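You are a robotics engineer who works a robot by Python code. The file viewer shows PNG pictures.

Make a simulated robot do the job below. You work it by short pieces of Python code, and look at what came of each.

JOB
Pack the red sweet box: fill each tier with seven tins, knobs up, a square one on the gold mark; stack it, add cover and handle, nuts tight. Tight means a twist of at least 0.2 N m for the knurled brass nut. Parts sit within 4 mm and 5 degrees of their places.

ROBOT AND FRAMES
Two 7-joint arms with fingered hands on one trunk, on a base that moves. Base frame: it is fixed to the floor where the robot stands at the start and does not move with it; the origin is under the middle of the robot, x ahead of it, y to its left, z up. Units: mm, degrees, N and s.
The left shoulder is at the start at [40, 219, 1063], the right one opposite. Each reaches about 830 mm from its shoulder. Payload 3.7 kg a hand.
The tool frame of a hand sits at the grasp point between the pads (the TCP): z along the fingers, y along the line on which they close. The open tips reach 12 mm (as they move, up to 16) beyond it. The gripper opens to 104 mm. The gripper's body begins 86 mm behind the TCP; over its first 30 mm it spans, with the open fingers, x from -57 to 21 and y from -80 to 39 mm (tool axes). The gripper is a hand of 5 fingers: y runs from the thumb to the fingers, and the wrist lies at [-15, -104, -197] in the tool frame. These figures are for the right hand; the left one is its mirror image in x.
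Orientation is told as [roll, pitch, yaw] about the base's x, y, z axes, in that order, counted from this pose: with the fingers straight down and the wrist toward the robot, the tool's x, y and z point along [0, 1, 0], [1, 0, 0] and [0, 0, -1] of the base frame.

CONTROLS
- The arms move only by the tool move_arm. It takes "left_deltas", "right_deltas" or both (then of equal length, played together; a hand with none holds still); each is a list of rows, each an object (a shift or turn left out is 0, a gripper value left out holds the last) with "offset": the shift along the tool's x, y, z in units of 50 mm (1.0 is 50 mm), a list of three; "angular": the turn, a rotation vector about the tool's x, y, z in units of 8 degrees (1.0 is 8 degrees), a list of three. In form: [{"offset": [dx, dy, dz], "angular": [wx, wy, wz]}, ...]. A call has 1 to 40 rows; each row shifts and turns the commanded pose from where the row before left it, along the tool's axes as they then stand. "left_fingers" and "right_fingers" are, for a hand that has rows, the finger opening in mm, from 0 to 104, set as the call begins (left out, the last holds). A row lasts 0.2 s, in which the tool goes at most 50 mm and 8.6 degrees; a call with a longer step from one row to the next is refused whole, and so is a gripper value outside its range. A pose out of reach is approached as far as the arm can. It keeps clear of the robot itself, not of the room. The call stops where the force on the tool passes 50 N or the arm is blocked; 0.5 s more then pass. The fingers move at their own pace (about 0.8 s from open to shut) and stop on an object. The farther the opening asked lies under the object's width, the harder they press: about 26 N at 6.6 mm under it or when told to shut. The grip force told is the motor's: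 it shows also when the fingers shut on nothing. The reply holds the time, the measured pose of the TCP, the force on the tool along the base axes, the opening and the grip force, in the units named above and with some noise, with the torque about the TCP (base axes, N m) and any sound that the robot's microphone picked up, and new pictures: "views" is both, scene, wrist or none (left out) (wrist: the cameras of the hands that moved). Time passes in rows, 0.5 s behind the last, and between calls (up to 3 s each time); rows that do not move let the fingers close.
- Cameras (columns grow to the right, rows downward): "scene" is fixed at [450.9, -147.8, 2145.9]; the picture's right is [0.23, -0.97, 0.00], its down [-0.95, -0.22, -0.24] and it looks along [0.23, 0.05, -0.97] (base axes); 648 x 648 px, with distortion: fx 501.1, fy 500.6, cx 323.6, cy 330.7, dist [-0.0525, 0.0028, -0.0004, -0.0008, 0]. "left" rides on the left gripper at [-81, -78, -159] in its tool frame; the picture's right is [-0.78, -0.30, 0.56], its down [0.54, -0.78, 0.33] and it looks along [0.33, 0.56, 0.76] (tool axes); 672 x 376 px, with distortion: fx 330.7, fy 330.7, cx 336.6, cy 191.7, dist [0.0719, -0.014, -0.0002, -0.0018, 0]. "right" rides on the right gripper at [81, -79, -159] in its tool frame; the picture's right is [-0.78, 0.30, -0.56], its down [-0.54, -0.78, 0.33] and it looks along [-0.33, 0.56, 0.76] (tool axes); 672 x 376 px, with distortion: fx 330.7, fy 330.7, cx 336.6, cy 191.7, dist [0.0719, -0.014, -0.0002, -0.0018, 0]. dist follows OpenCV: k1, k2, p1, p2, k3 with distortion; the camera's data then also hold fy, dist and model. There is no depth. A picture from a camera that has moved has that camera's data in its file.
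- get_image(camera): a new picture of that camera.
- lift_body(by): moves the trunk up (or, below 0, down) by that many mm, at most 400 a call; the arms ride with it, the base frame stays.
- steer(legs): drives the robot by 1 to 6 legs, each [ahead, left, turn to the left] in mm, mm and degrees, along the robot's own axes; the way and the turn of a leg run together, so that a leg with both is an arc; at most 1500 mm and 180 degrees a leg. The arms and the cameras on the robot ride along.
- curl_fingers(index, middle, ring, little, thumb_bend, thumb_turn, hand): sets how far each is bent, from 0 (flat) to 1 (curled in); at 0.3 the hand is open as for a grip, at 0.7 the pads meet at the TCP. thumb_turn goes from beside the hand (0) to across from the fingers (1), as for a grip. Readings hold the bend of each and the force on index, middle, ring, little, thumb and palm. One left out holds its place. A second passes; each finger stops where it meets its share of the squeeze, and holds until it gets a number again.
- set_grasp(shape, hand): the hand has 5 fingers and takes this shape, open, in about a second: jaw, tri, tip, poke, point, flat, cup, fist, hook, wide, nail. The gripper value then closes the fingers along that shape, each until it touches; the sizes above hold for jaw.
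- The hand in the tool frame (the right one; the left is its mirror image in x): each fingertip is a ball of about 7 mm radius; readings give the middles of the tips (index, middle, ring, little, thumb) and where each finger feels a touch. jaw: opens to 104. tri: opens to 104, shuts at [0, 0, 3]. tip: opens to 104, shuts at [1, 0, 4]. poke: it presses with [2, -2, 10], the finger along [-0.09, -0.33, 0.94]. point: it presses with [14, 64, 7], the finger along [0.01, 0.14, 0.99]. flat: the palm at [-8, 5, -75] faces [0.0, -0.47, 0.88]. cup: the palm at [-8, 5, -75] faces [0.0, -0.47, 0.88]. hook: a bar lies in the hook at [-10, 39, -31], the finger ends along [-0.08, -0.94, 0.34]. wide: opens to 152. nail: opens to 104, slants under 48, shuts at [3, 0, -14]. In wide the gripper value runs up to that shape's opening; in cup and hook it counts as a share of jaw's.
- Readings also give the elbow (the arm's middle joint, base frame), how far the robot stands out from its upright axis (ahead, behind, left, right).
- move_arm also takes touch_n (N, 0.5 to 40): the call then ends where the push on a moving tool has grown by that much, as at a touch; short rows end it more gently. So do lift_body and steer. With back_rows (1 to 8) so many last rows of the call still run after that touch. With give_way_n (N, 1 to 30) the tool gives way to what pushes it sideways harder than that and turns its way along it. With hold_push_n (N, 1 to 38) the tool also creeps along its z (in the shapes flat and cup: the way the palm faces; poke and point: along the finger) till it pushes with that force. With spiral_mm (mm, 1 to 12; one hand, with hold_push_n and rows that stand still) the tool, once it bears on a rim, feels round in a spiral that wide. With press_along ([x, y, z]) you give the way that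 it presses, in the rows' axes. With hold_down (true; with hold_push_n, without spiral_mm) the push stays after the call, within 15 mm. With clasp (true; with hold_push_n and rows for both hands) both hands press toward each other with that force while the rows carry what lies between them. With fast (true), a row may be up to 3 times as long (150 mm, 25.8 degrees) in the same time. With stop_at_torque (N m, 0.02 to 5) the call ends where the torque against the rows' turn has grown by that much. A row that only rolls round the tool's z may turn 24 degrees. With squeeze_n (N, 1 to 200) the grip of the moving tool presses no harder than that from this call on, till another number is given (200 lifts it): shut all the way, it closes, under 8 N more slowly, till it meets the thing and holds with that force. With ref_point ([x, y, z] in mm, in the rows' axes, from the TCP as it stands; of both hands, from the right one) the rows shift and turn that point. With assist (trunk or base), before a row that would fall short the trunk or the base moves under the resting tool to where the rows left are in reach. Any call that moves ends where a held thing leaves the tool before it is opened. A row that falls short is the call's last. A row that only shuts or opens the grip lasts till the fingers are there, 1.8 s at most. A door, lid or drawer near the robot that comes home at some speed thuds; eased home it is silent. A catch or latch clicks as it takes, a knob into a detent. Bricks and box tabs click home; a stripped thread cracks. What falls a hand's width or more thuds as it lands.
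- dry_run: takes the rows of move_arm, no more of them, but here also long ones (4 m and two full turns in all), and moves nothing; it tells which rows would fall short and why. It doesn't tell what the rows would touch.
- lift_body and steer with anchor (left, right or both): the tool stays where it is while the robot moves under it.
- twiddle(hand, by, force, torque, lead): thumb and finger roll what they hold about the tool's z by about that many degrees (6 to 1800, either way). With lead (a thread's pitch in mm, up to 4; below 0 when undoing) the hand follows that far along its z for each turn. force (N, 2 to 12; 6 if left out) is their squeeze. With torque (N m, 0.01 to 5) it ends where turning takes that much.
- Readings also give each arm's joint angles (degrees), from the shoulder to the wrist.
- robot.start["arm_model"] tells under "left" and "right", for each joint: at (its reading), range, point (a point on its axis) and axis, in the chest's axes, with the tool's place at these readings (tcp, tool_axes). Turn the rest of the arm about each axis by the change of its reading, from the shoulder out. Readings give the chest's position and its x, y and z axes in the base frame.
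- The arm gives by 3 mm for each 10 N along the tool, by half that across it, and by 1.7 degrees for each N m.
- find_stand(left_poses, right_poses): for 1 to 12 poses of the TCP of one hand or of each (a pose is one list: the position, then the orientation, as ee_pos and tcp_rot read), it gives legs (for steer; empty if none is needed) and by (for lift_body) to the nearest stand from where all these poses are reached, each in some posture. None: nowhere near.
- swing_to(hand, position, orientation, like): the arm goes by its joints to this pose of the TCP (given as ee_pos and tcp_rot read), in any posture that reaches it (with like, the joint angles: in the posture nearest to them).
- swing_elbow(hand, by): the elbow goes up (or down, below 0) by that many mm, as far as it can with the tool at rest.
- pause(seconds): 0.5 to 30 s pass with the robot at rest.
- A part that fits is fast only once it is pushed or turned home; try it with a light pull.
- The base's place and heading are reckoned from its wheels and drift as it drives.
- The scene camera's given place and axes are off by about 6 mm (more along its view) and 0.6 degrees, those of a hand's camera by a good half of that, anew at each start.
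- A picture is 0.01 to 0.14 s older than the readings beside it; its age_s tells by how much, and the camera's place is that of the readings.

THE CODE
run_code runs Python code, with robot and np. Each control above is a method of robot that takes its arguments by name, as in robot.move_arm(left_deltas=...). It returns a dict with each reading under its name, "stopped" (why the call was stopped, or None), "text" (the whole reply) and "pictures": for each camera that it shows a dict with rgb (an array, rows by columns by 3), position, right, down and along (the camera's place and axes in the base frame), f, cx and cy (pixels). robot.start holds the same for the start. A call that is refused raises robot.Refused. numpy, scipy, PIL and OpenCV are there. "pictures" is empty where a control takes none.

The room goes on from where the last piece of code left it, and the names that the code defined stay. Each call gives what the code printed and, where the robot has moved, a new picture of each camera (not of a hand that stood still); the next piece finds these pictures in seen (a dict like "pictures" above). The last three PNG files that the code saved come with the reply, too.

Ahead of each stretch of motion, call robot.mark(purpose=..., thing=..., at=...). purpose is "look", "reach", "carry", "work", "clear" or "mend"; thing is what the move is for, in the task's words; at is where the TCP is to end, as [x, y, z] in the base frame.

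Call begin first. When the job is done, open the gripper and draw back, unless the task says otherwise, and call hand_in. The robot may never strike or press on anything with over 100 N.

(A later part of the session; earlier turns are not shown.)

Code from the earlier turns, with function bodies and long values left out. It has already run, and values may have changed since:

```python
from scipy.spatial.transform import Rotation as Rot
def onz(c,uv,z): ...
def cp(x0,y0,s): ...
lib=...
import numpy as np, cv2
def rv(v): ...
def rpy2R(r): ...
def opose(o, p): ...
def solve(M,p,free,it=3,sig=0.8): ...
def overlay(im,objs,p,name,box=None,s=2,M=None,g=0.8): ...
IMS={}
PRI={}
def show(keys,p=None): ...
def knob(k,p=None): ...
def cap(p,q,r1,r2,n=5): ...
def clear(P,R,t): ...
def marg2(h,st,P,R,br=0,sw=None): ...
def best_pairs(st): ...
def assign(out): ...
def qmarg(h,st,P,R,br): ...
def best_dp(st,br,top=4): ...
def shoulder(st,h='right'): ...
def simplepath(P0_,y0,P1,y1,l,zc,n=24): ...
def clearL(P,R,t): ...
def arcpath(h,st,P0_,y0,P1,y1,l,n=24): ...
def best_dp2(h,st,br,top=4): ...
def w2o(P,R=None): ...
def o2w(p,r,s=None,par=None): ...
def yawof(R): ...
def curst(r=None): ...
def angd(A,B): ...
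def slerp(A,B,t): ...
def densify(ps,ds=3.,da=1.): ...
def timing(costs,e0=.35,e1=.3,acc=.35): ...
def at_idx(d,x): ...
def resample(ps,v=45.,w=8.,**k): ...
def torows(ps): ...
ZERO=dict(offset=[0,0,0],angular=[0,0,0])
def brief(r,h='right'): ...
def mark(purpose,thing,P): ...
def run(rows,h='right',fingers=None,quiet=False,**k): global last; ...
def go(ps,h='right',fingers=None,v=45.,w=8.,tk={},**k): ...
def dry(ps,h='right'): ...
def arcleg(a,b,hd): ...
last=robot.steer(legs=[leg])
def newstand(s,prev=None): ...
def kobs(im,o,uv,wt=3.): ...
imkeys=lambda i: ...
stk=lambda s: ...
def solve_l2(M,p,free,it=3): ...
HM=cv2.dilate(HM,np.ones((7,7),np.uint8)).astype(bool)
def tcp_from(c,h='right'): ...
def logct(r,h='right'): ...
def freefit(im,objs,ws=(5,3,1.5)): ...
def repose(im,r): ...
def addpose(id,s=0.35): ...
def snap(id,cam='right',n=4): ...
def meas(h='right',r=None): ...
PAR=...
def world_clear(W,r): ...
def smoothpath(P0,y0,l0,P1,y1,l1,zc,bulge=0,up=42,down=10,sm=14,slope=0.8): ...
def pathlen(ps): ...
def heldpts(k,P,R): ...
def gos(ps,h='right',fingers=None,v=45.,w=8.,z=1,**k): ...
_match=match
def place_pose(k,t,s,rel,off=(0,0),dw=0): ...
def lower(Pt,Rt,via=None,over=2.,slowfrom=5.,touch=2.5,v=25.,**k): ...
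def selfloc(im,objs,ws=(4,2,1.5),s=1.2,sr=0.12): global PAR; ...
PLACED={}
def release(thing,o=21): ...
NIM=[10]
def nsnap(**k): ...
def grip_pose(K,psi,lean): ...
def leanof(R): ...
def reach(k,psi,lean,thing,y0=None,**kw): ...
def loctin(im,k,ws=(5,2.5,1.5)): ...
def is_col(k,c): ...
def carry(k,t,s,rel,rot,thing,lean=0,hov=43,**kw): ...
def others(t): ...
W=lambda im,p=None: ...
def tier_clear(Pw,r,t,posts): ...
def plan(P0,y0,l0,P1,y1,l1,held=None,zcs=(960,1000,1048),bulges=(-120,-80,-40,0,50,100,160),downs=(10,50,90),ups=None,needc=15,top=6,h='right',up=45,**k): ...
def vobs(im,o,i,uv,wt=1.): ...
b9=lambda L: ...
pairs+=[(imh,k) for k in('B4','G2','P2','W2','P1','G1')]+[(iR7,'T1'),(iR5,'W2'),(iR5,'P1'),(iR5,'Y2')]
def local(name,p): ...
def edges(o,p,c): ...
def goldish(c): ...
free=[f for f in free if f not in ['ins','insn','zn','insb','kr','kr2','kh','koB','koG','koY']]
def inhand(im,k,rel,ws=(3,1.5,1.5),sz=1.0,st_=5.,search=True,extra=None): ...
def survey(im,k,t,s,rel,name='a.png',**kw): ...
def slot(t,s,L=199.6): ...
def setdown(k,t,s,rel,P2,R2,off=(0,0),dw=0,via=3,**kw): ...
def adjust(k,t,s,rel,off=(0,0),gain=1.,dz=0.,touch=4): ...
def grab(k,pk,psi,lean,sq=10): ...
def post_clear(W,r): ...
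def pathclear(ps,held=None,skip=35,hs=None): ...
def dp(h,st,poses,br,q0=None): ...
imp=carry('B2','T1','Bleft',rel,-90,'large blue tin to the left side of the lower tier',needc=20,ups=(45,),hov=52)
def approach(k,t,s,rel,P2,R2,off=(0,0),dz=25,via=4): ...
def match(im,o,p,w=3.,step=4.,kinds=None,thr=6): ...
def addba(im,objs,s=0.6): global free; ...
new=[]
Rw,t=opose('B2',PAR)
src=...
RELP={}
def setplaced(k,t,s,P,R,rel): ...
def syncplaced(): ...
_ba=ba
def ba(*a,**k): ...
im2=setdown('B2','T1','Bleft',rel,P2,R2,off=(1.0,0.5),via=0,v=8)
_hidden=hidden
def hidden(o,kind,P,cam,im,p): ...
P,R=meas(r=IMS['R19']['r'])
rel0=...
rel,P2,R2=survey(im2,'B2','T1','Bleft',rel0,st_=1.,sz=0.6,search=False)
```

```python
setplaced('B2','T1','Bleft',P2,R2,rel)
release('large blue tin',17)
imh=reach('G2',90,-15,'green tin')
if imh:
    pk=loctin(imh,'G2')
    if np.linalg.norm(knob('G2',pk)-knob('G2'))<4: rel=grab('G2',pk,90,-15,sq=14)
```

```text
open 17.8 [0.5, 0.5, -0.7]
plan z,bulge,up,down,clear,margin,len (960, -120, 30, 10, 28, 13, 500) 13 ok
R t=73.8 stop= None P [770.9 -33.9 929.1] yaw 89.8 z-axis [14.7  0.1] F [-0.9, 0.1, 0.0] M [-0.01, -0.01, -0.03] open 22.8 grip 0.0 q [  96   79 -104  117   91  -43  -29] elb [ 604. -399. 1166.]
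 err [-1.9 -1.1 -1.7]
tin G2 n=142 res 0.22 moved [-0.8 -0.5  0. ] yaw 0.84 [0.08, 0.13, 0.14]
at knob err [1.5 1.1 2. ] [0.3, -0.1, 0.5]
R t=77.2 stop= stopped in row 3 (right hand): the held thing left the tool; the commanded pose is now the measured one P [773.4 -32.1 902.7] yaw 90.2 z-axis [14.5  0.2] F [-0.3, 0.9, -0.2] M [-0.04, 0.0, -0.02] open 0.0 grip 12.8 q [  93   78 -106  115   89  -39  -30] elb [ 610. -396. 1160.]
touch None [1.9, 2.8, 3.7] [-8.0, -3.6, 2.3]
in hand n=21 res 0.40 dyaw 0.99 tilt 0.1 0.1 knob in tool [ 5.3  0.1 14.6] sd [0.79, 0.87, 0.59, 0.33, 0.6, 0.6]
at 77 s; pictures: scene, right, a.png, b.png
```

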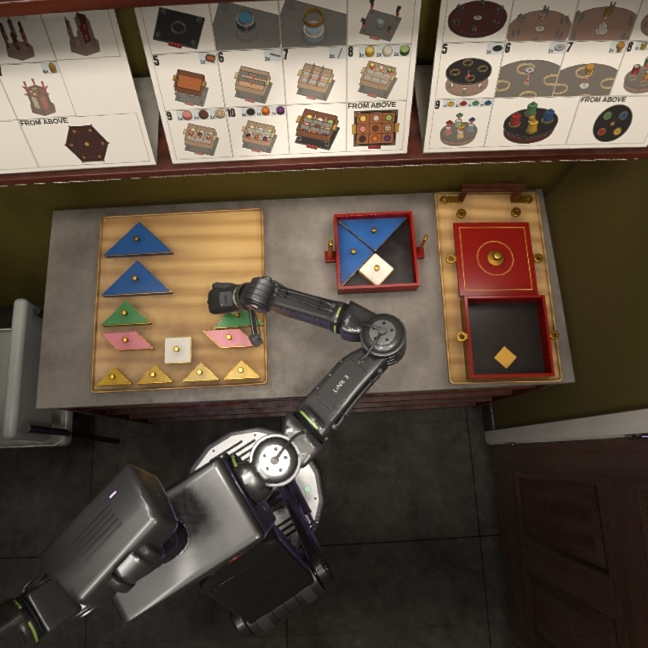

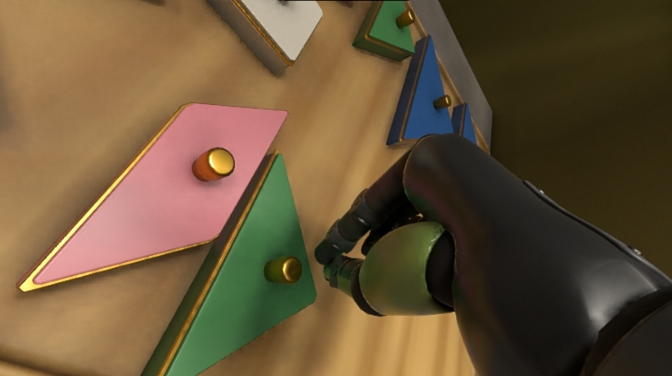

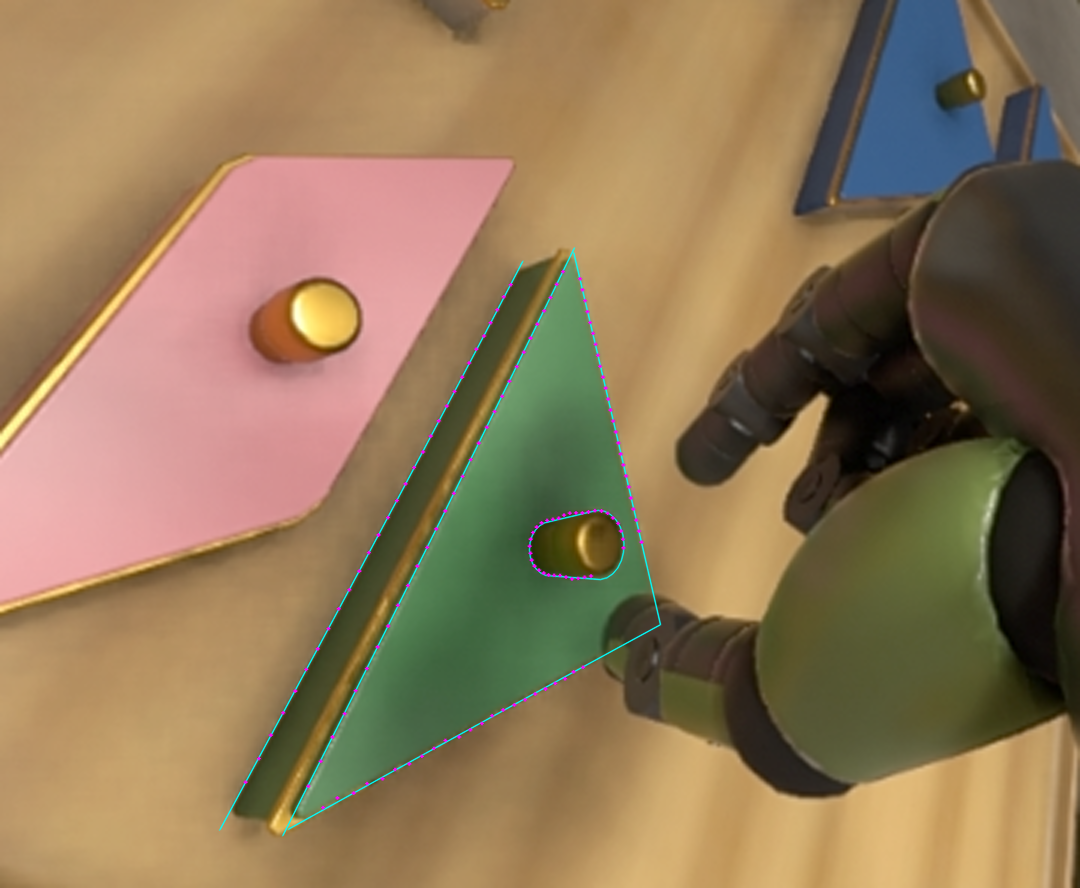

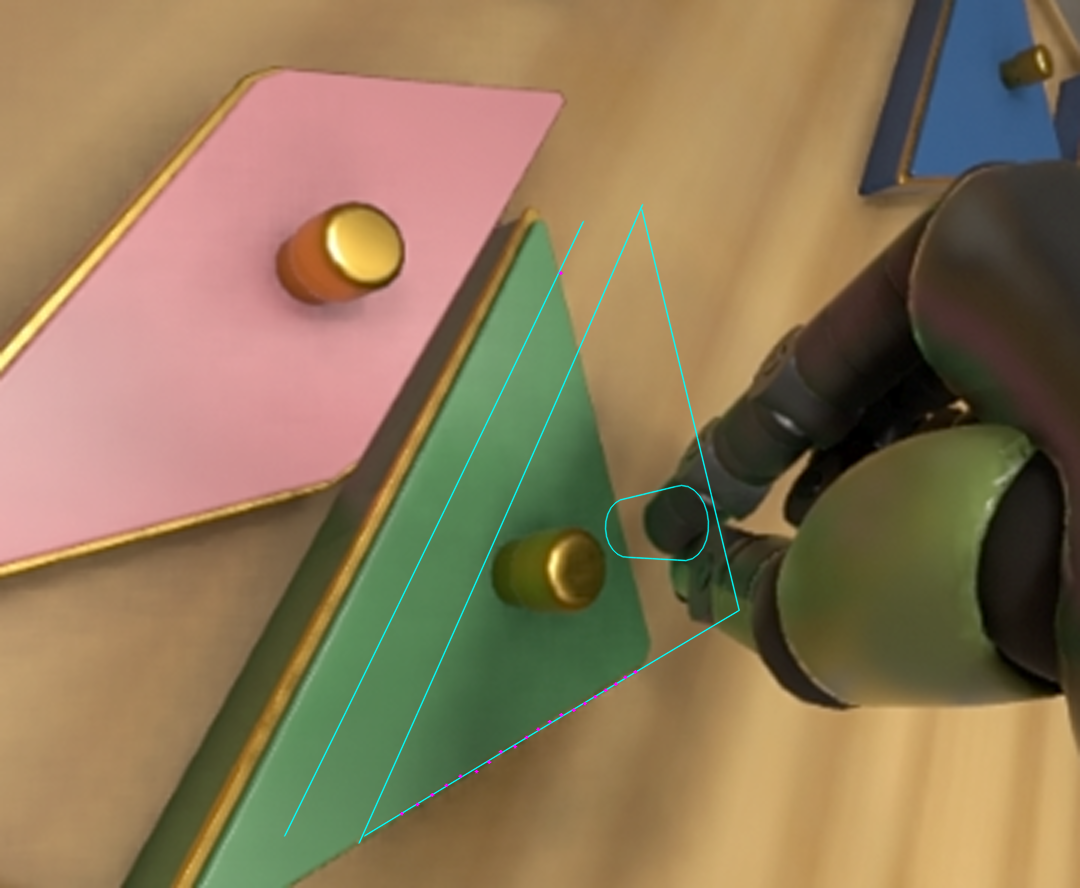

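```python
im=IMS['R%d'%NIM[0]];im['mask']=HM
c3=cp(100,80,3);K=onz(W(im),[c3(575,568)],PAR['ztin']+15.8)[0];print(K,knob('G2'))
p=dict(PAR);d=K-knob('G2');PAR['G2.a']+=d[0];PAR['G2.b']+=d[1]
best=None
for w0 in(-6,-3,0,3,6):
    PAR['G2.w']=w0;q=dict(PAR)
    for w in(6,3,1.5):
        M_=[(im,'G2',match(im,'G2',q,w=w,step=3,kinds=('near','far','knob')))];q,sd_,r=solve(M_,q,['G2.a','G2.b','G2.w'])
    sc_=(np.abs(r)<0.5).sum()
    if best is None or sc_>best[0]: best=(sc_,q)
PAR=best[1];print(best[0],knob('G2'),PAR['G2.w'])
pk=loctin(im,'P2');overlay(im,['G2','P2'],pk,'a.png',(0,60,420,376),4)
for f in 'abw': PAR['P2.'+f]=pk['P2.'+f]
```

```text
[752.4 -52.1 903.1] [772.6 -35.2 887.3]
104 [752.6 -52.2 887.3] 2.3534171115464577
tin P2 n=20 res 0.60 moved [-2.7  0.4  0. ] yaw -5.52 [0.55, 0.29, 0.8]
at 77 s; pictures: a.png
```

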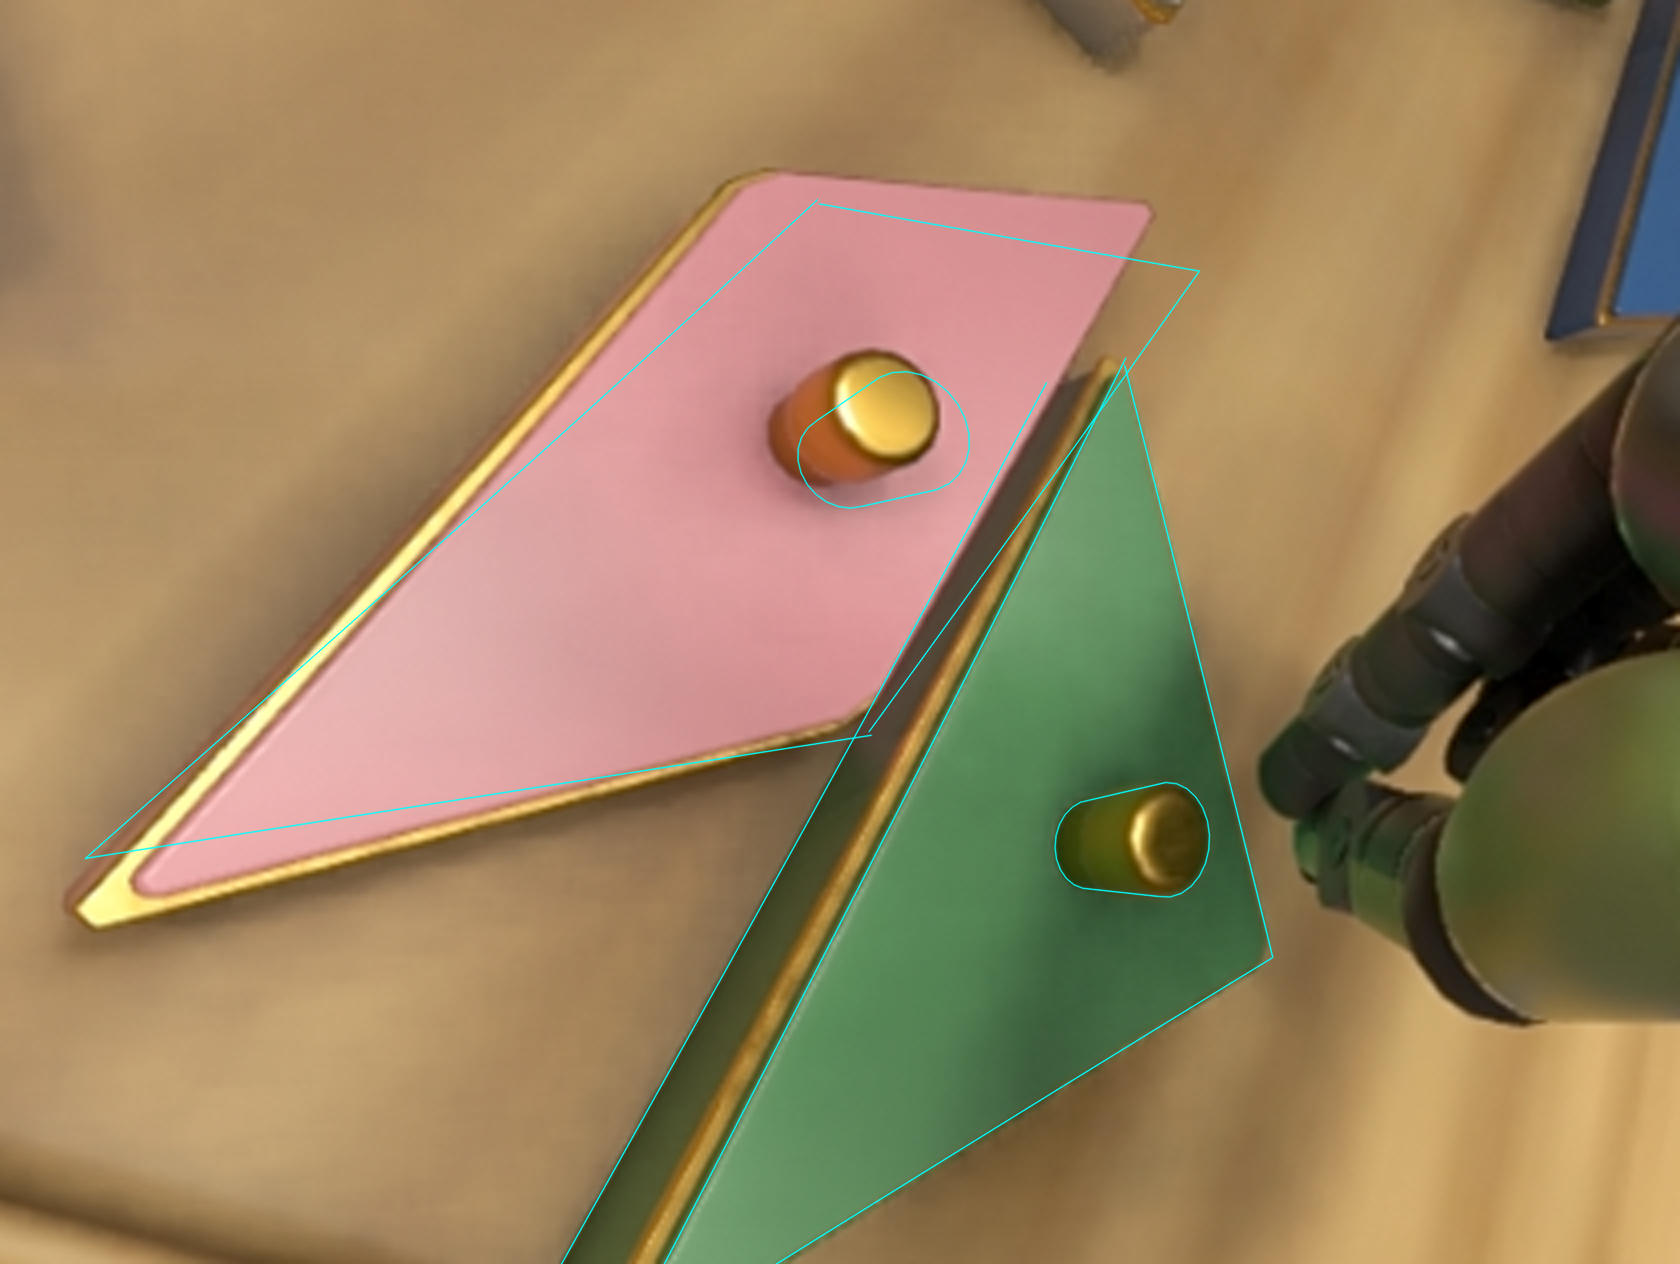

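```python
def refind(im,k,uv,yaws=(-6,-3,0,3,6)):
    global PAR
    K=onz(W(im),[uv],PAR['ztin']+15.8)[0];best=None;w00=PAR[k+'.w']
    for w0 in yaws:
        q=dict(PAR);q[k+'.w']=w00+w0;d=K-knob(k,q);q[k+'.a']+=d[0];q[k+'.b']+=d[1]
        for w in(6,3,1.5):
            M_=[(im,k,match(im,k,q,w=w,step=3,kinds=('near','far','knob')))];q,sd_,r=solve(M_,q,[k+'.a',k+'.b',k+'.w'])
        sc_=(np.abs(r)<0.5).sum()
        if best is None or sc_>best[0]: best=(sc_,q)
    PAR=best[1];print(k,best[0],knob(k),PAR[k+'.w'])
refind(im,'P2',(885/4,60+405/4),(0,3,6,9))
CMD={'right':w2o(*meas())}
_run=run
def run(rows,h='right',fingers=None,quiet=False,**k):
    r=_run(rows,h,fingers,quiet,**k)
    if r['stopped'] or h not in CMD: CMD[h]=(np.array(r[h+'_ee_pos']),rpy2R(r[h+'_tcp_rot']))
    else:
        P,R=CMD[h]
        for x in rows: P=P+R@np.array(x['offset'])*50;R=R@rv(np.array(x['angular'])*8)
        CMD[h]=(P,R)
    Pc,Rc=o2w(*CMD[h]);P,R=meas(h);print('   meas-cmd',P-Pc,np.degrees(Rot.from_matrix(R@Rc.T).as_rotvec()).round(1))
    return r
G0=np.array([-0.8,-1.6,0]);GZ=13.
def knob_in_tool(im,k):
    p=dict(PAR);ks=[k+'.a',k+'.b',k+'.w']
    for w in (5,2.5,1.5):
        M_=[(im,k,match(im,k,p,w=w,step=3))];p,sd_,r=solve(M_,p,ks)
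    P,R=meas();K=knob(k,p);c=P+R@[0,0,3.2];v=R.T@(np.array([K[0],K[1],c[2]])-P)
    print('knob in tool',v,'tips above lid %.1f'%(c[2]-K[2]),'n',len(r),'res %.2f'%np.std(r),'tips',last['right_fingertips'][0],last['right_fingertips'][4])
    overlay(im,[k],p,'a.png',(100,80,460,376),3,M_);return v,p
mark('mend','green tin',grip_pose(knob('G2'),90,-15)[0])
P,R=meas();Pg,Rg=grip_pose(knob('G2'),90,-15)
ps=resample([(P,R),(P+[-2,-4,9],R),(Pg+[6,2,16],Rg),(Pg+[0,0,10],Rg),(Pg,Rg)],9,3,e0=.4,e1=.25,acc=.4)
run(torows(ps),fingers=26);print(meas()[0]-Pg)
im=nsnap();v,pk=knob_in_tool(im,'G2')
```

```text
P2 156 [693.4 -29.9 887.3] 0.8961964992064714
R t=79.2 stop= None P [752.  -52.4 899.1] yaw 90.2 z-axis [14.5  0.2] F [0.9, -0.2, 0.9] M [-0.02, 0.05, -0.01] open 24.9 grip 0.1 q [  92   83 -105  120   87  -39  -30] elb [ 591. -416. 1156.]
   meas-cmd [ 1.  -1.8 -0.9] [0.1 0.3 0.2]
[ 1.  -1.8 -0.9]
knob in tool [ 0.1 -1.8  3.2] tips above lid 8.7 n 74 res 0.17 tips [0.4, 19.8, 3.9] [-0.3, -20.8, 3.2]
at 79 s; pictures: scene, right, a.png
```

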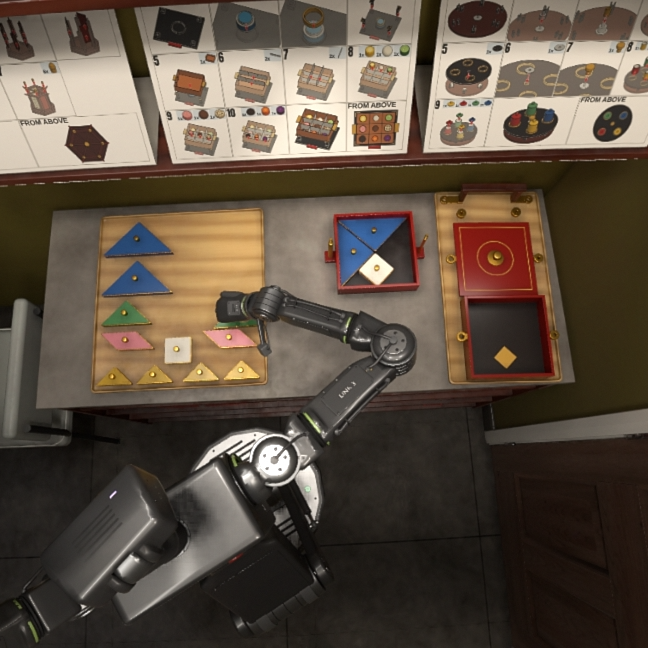

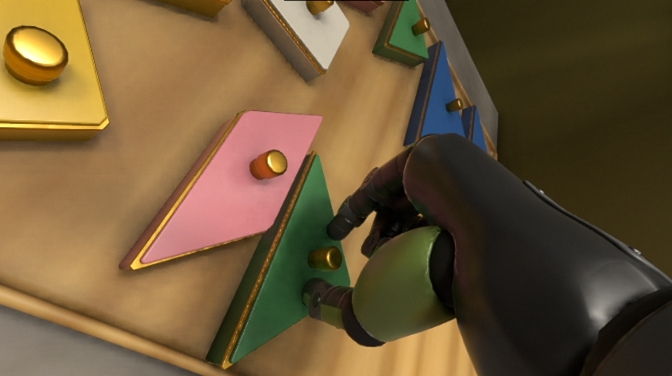

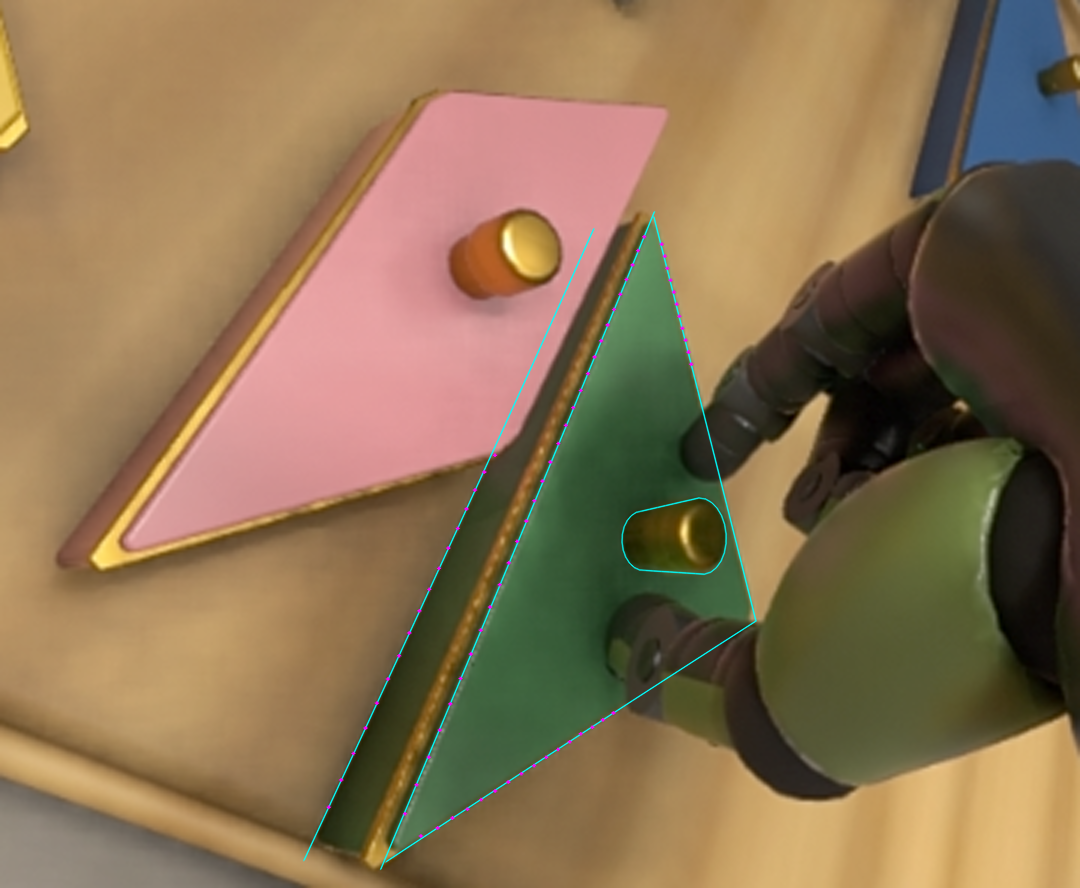

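```python
def close(k,pk,sq=9,n=4):
    for f in 'abw': PAR[k+'.'+f]=pk[k+'.'+f]
    run([ZERO]*n,fingers=0,squeeze_n=sq);print('touch',last.get('right_touch'),last['right_fingertips'][0],last['right_fingertips'][4],last['right_finger forces'])
    im=nsnap();im['notbot']=True;P,R=meas();Rw,t=opose(k,PAR)
    rel=inhand(im,k,(R.T@(t-P),R.T@Rw),sz=0.6,st_=0.6,search=False);overlay(im,[k+'_h'],inhand.p,'b.png',(100,80,460,376),3,inhand.M);return rel
rel=close('G2',pk)
```

```text
R t=81.3 stop= None P [752.2 -52.3 899.3] yaw 90.2 z-axis [14.5  0.2] F [-0.3, 1.0, 0.0] M [-0.02, 0.01, -0.01] open 9.4 grip 9.3 q [  92   83 -105  120   87  -39  -30] elb [ 591. -416. 1156.]
   meas-cmd [ 1.2 -1.7 -0.7] [0.1 0.3 0.2]
touch [[1.2, 8.0, 4.3], None, None, None, [0.9, -5.8, 3.2]] [1.1, 11.6, 4.6] [0.1, -11.4, 2.9] [7.8, 0.1, 0.1, 0.1, 7.9, 0.1]
in hand n=73 res 0.23 dyaw -0.85 tilt 0.0 0.0 knob in tool [ 3.5 -0.4 11.2] sd [0.32, 0.16, 0.41, 0.26, 0.39, 0.29]
at 81 s; pictures: scene, right, b.png
```

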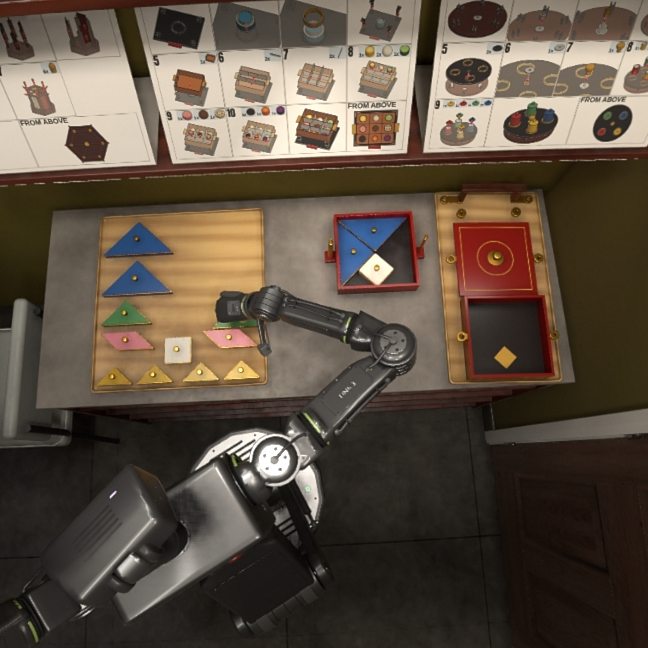

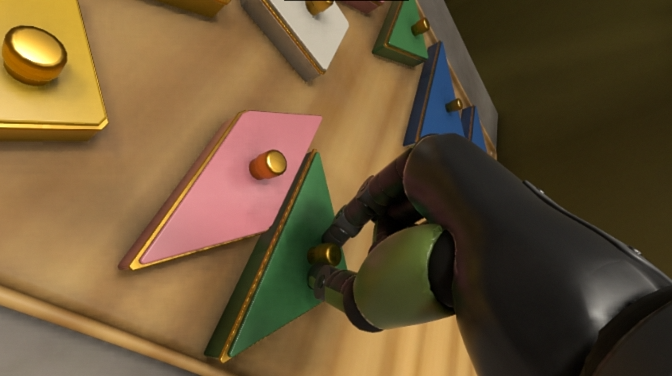

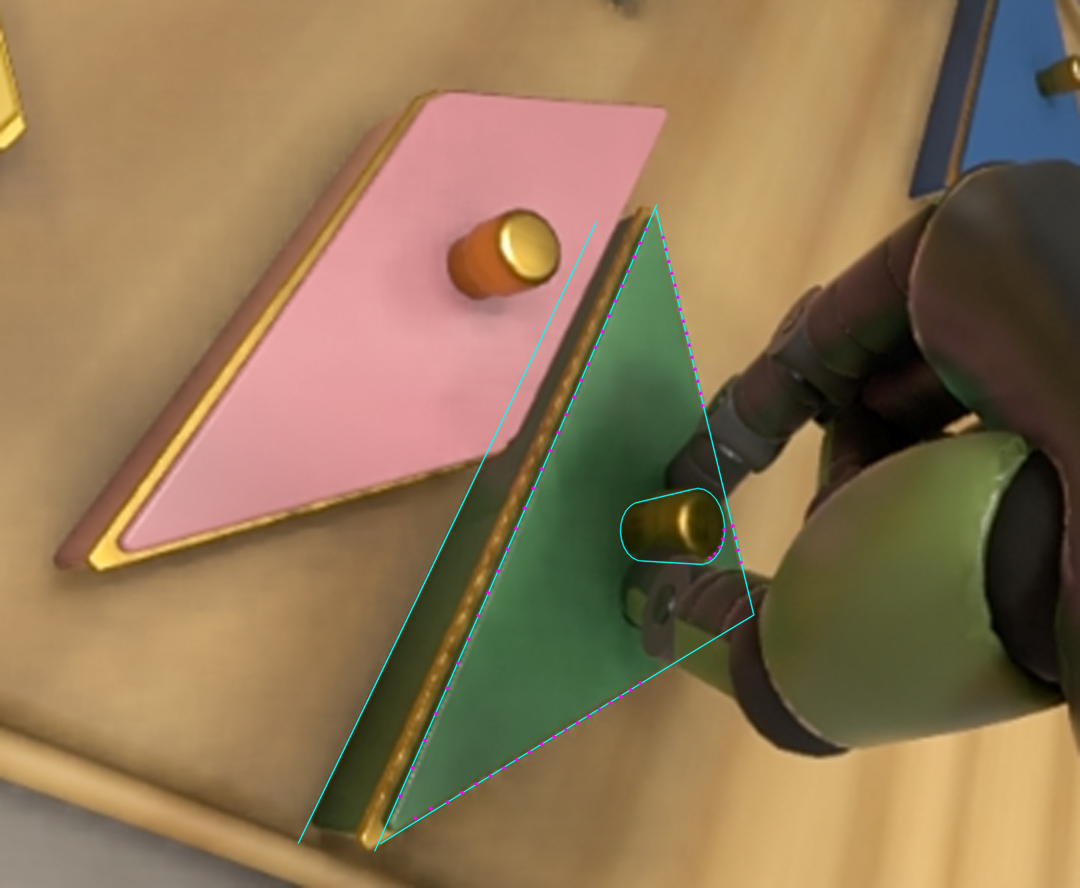

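```python
imp=carry('G2','T1','G',rel,-135,'green tin to the near right corner of the lower tier',lean=-15,needc=20,ups=(45,),hov=44)
if imp: imp['notbot']=True;rel,P2,R2=survey(imp,'G2','T1','G',rel)
```

```text
plan z,bulge,up,down,clear,margin,len (1048, 160, 45, 10, 28, 23, 699) 19 ok
R t=86.7 stop= None P [ 842.4 -496.3  953.8] yaw -45.9 z-axis [-10.3 -10.4] F [0.1, -0.6, -0.8] M [-0.02, 0.0, 0.03] open 9.3 grip 9.1 q [ 104  101 -103   88   48  -85   60] elb [ 507. -465. 1147.]
   meas-cmd [ 1.3 -1.7 -0.6] [ 0.  -0.1  0.2]
 err [-1.9 -0.3  1.3] [7.8, 0.1, 0.0, 0.0, 7.7, 0.0] [[0.7, 9.1, 4.5], None, None, None, [-0.2, -6.4, 2.6]]
in hand n=71 res 0.30 dyaw 0.12 tilt -0.9 2.5 knob in tool [ 3.3 -0.9 10.9] sd [0.27, 0.47, 0.67, 0.36, 0.62, 0.38]
selfloc n=32 res 0.08 dTCP [-0.6 -0.1  0.2] drot [-0.01, 0.04, -0.01] sd [0.56, 0.65, 0.64]
knob - slot [-2.8 -0.1 51.9] yaw err 0.13 tilt [-0.9  2.5]
at 87 s; pictures: scene, right, a.png
```

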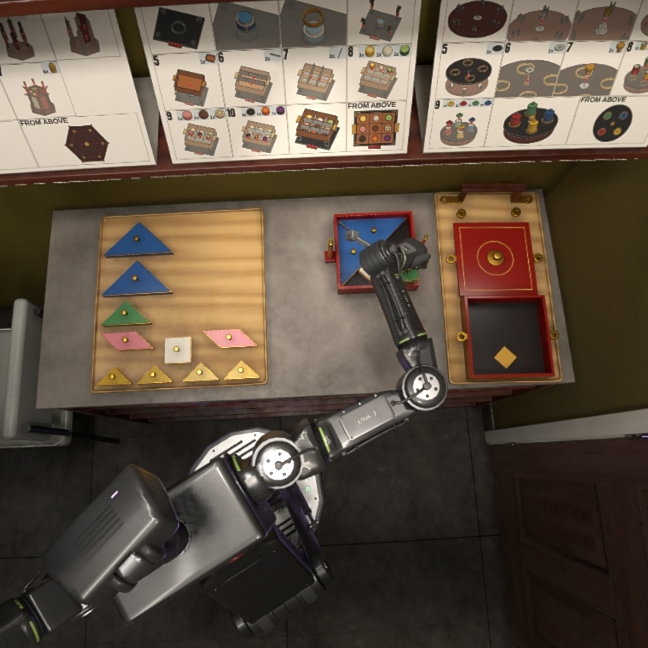

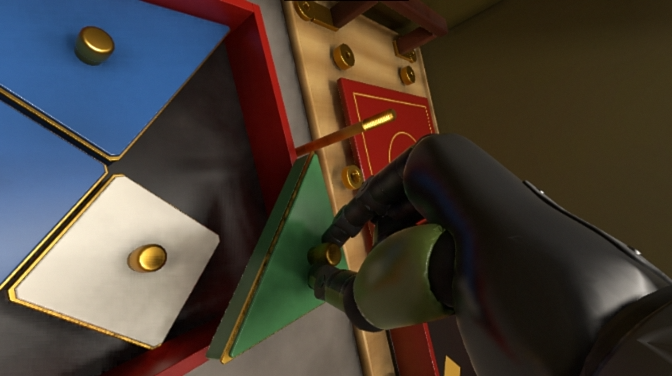

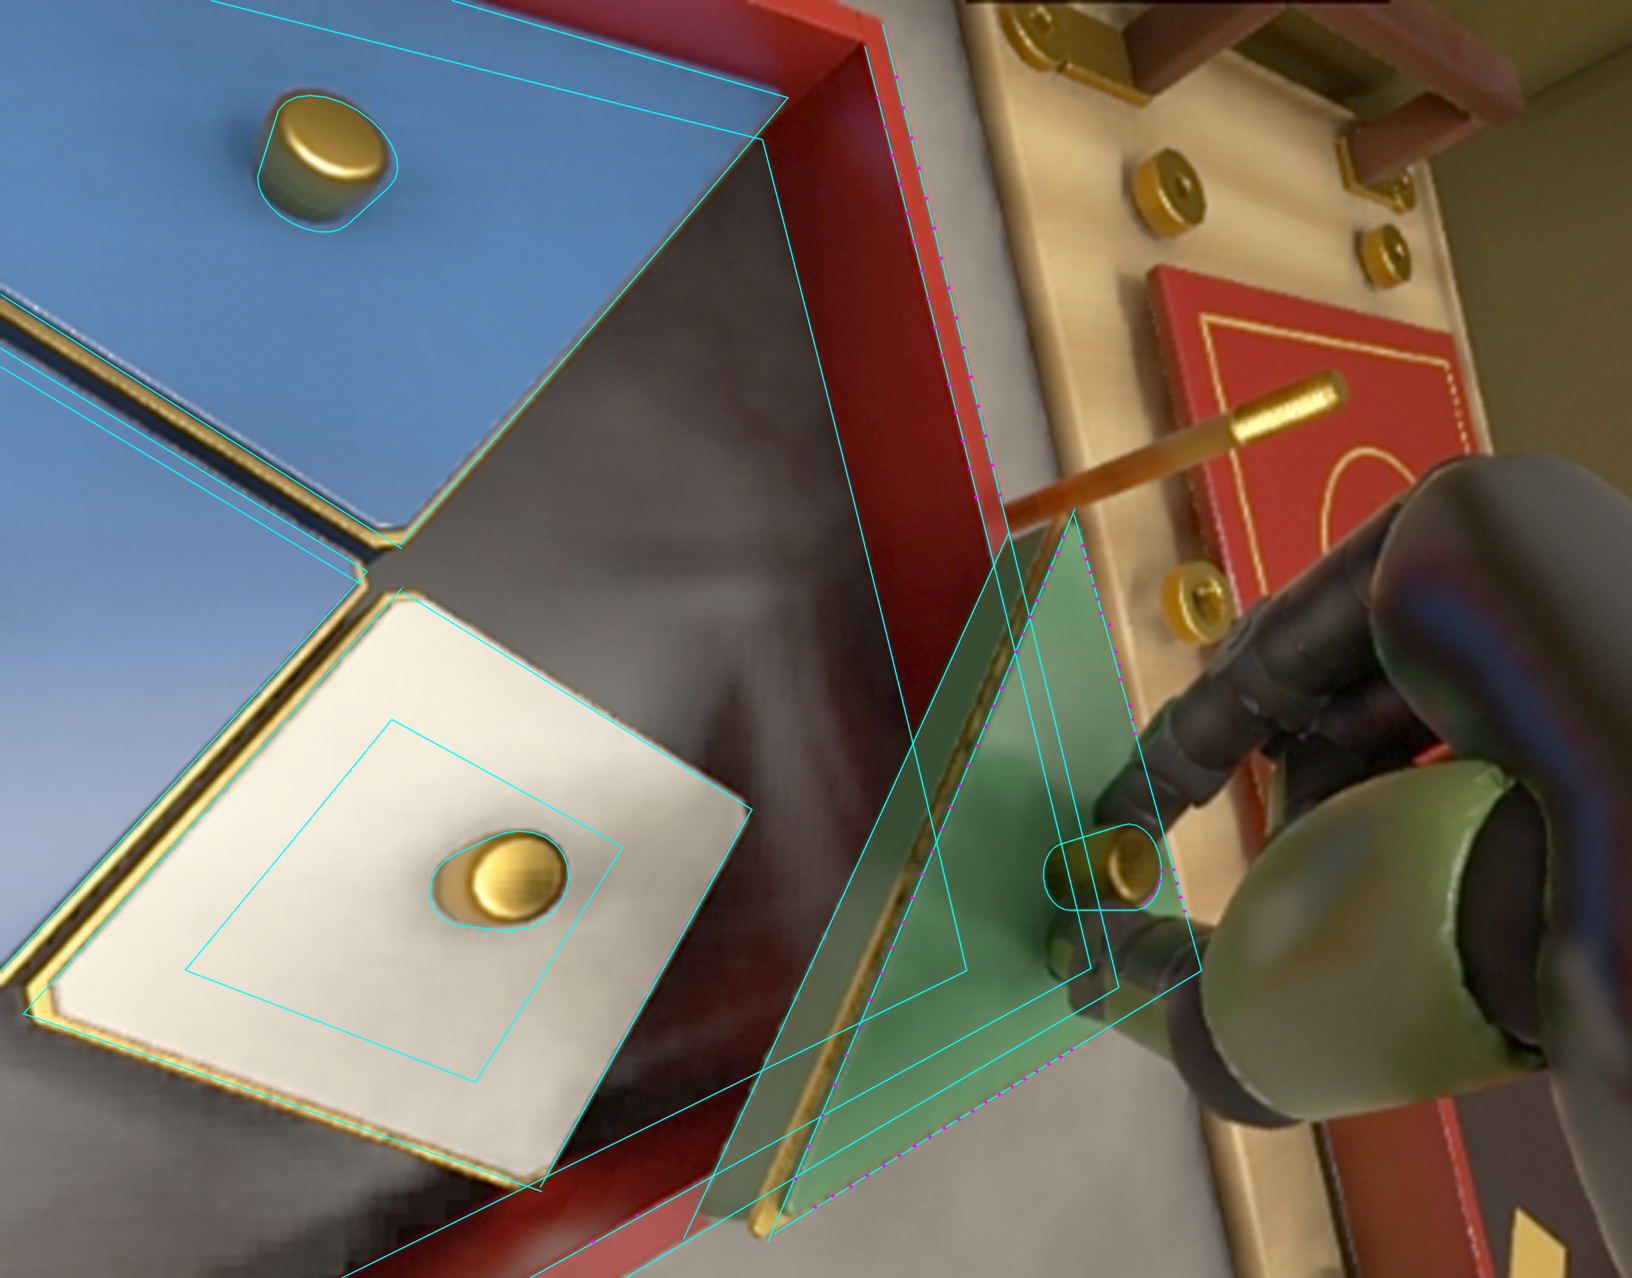

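```python
OFFS=[meas()[0]-o2w(*CMD['right'])[0]]
def run(rows,h='right',fingers=None,quiet=False,**k):
    global OFFS
    r=_run(rows,h,fingers,quiet,**k)
    if r['stopped'] or h not in CMD: CMD[h]=(np.array(r[h+'_ee_pos']),rpy2R(r[h+'_tcp_rot']));OFFS=[]
    else:
        P,R=CMD[h]
        for x in rows: P=P+R@np.array(x['offset'])*50;R=R@rv(np.array(x['angular'])*8)
        CMD[h]=(P,R)
    Pc,Rc=o2w(*CMD[h]);P,R=meas(h);OFFS.append(P-Pc);print('   meas-cmd',P-Pc,np.degrees(Rot.from_matrix(R@Rc.T).as_rotvec()).round(1))
    return r
def handsph(o=24,h='right'):
    e=(o-12)/2;s=[]
    s+=cap((1,12+e,4),(2,19+.8*e,-16),7,8.5)+cap((2,19+.8*e,-16),(4,32+.5*e,-38),8.5,9.5)+cap((4,32+.5*e,-38),(10,24,-82),9.5,13)
    s+=cap((0,-12.5-e,3),(0,-27-.8*e,-20),7,9.5)+cap((0,-27-.8*e,-20),(0,-42-.4*e,-52),9.5,14)+cap((0,-42-.4*e,-52),(2,-40,-88),14,21)
    for x,dz in((-10,0),(-27,-5),(-44,-16)):
        s+=cap((x,2,-21+dz),(x,28,-34+dz),9,10)+cap((x,28,-34+dz),(x,24,-82+dz/2),10,14)+cap((x,2,-21+dz),(x,-6,-46+dz/2),9,8,3)
    for x in(4,-17,-38): s+=cap((x,15,-90),(x,-50,-128),20,22)
    s+=cap((-15,-55,-135),(-15,-104,-197),36,48,4)+[(88,-92,-176,27)]+cap((88,-92,-176),(0,-90,-178),12,12)
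    s=np.array(s,float)
    if h=='left': s[:,0]*=-1
    return s
HS=handsph(22)
im2=setdown('G2','T1','G',rel,P2,R2,off=(0.8,0.8),via=7,v=15);im2['notbot']=True
rel,P2,R2=survey(im2,'G2','T1','G',rel,st_=2)
```

```text
to [  3.1   0.7 -51.9] turn 2.7 hand clear 5.0
R t=90.2 stop= stopped in row 11 (right hand): the force on the tool changed by as much as was asked; the commanded pose now lies on the row's line, as far along as the tool got P [ 844.  -495.8  900.8] yaw -46.3 z-axis [-7.9 -9.6] F [-0.7, 0.7, 0.2] M [0.01, 0.02, 0.01] open 11.1 grip 8.9 q [  99  100 -109   88   48  -75   69] elb [ 507. -465. 1147.]
   meas-cmd [0. 0. 0.] [0. 0. 0.]
 at [-1.5 -0.2 -1.1] [8.2, 0.1, 0.0, 0.0, 9.2, 0.0]
in hand n=39 res 0.13 dyaw -0.30 tilt 1.3 0.8 knob in tool [ 2.9  1.5 12.2] sd [0.31, 0.63, 0.88, 0.51, 0.75, 0.62]
selfloc n=44 res 0.33 dTCP [ 0.1 -0.6  0.8] drot [-0.07, -0.03, -0.02] sd [0.45, 0.68, 0.56]
knob - slot [ 1.1 -2.2 -1.7] yaw err -0.57 tilt [1.3 0.7]
at 90 s; pictures: scene, right, a.png
```

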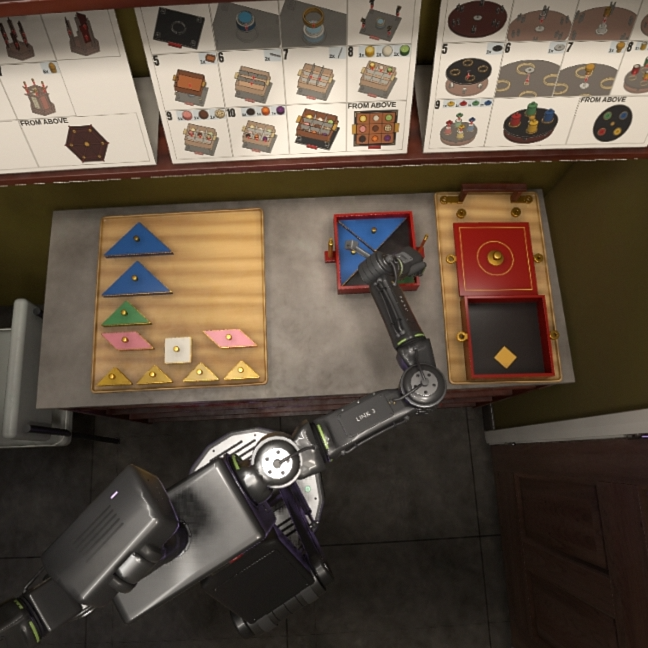

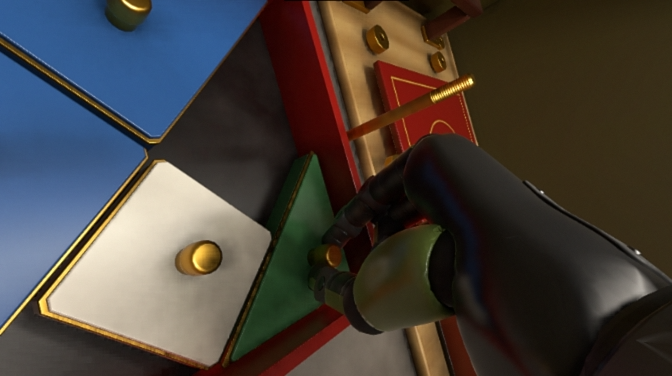

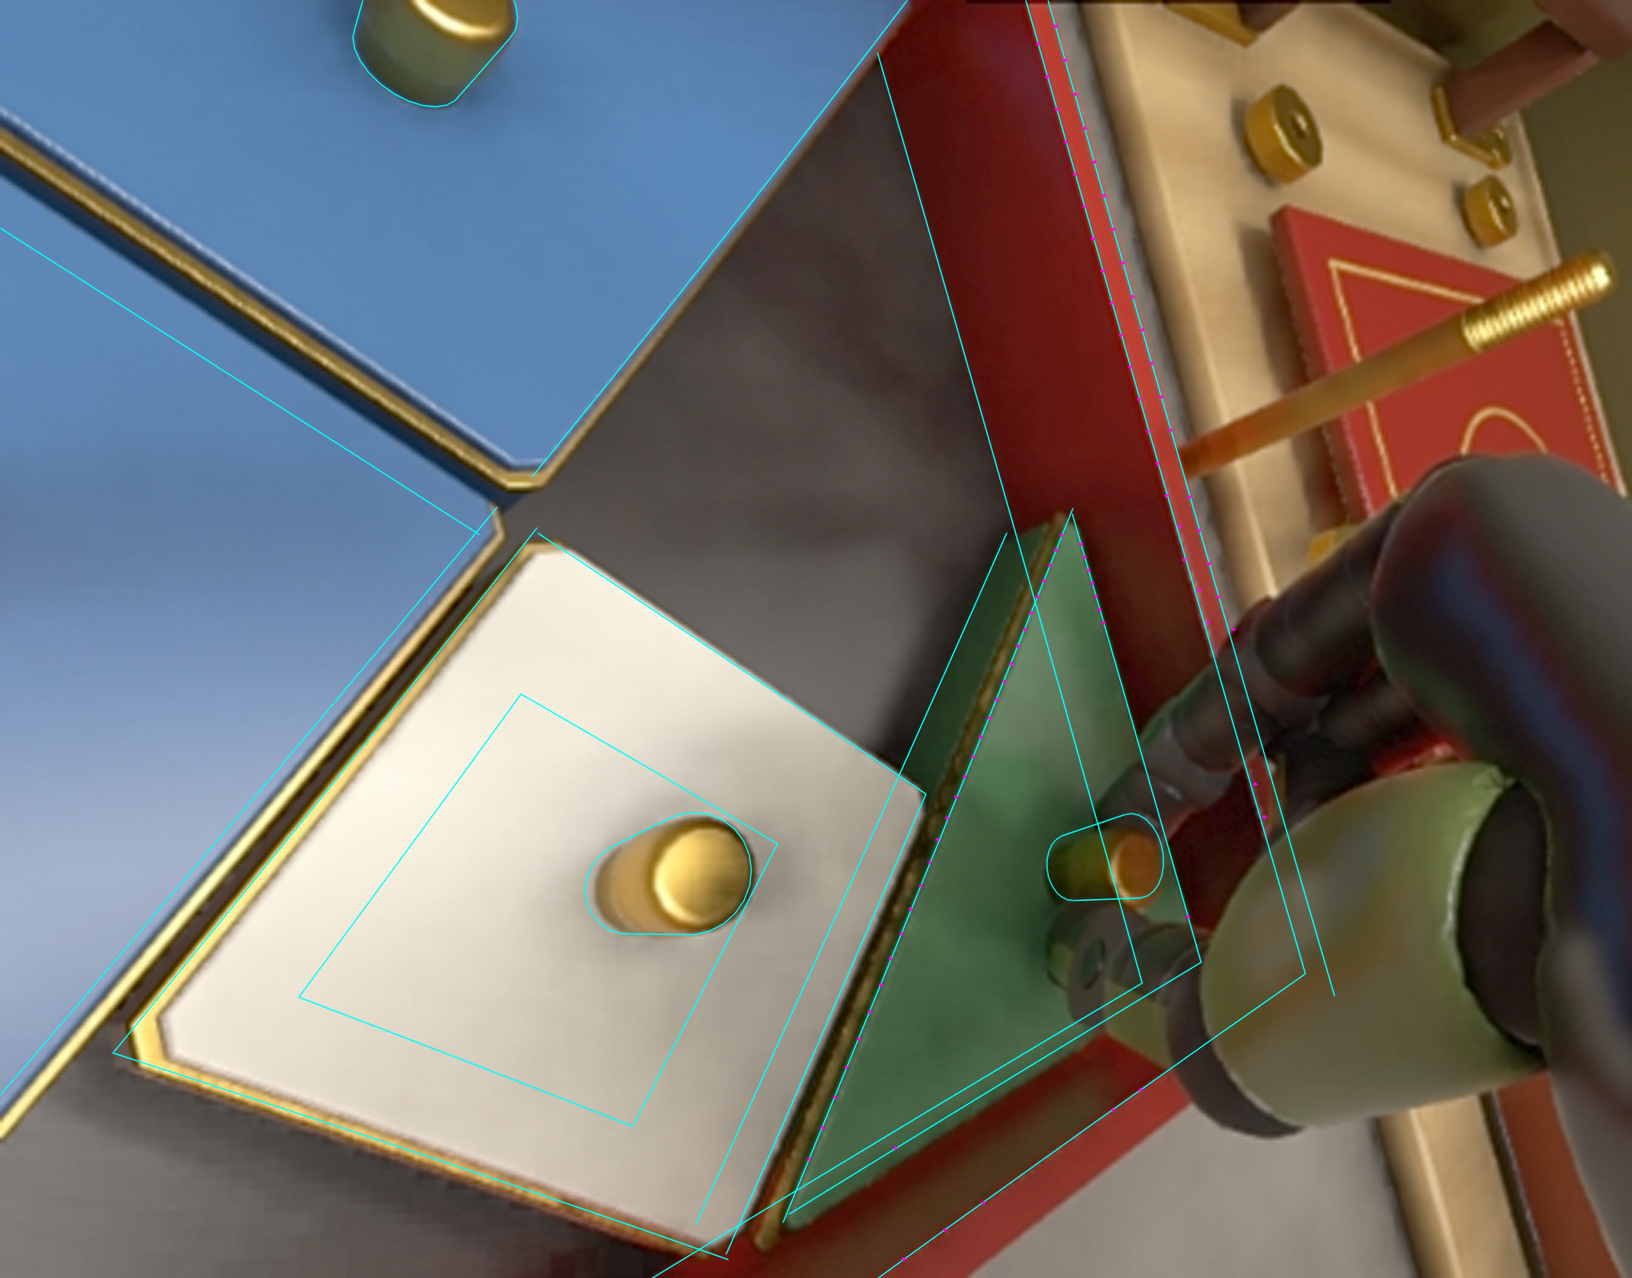

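```python
CS=[0.6]
exec(lib[lib.index('def solve('):lib.index('def overlay(')].replace('(r/0.6)','(r/CS[0])'))
_m2=match
def match(im,o,p,w=3.,step=4.,kinds=None,thr=6):
    CS[0]=max(0.6,w*0.4);return _m2(im,o,p,w,step,kinds,thr)
def regrip(k,i0,i1):
    P,R=meas(r=IMS[i0]['r']);Rw,t=opose(k,PAR);return inhand(IMS[i1],k,inhand(IMS[i0],k,(R.T@(t-P),R.T@Rw),sz=0.6,st_=0.6,search=False))
rel0=regrip('G2','R%d'%(NIM[0]-2),'R%d'%(NIM[0]-1))
rel,P2,R2=survey(im2,'G2','T1','G',rel0,st_=2,search=False,ws=(4,2.5,1.5,1.5))
```

```text
in hand n=73 res 0.23 dyaw -0.85 tilt 0.0 0.0 knob in tool [ 3.5 -0.4 11.2] sd [0.32, 0.16, 0.41, 0.26, 0.39, 0.29]
in hand n=70 res 0.25 dyaw 0.11 tilt -0.9 2.5 knob in tool [ 3.3 -0.8 10.9] sd [0.27, 0.47, 0.67, 0.36, 0.62, 0.38]
in hand n=38 res 0.12 dyaw 0.63 tilt -0.1 -0.0 knob in tool [ 3.1 -0.7 10.9] sd [0.93, 1.11, 0.9, 0.96, 1.4, 1.0]
selfloc n=43 res 0.32 dTCP [ 0.1 -0.6  0.8] drot [-0.07, -0.02, -0.01] sd [0.45, 0.68, 0.56]
knob - slot [-0.1 -0.3 -0.5] yaw err 0.36 tilt [-0.1 -0. ]
at 90 s; pictures: a.png
```

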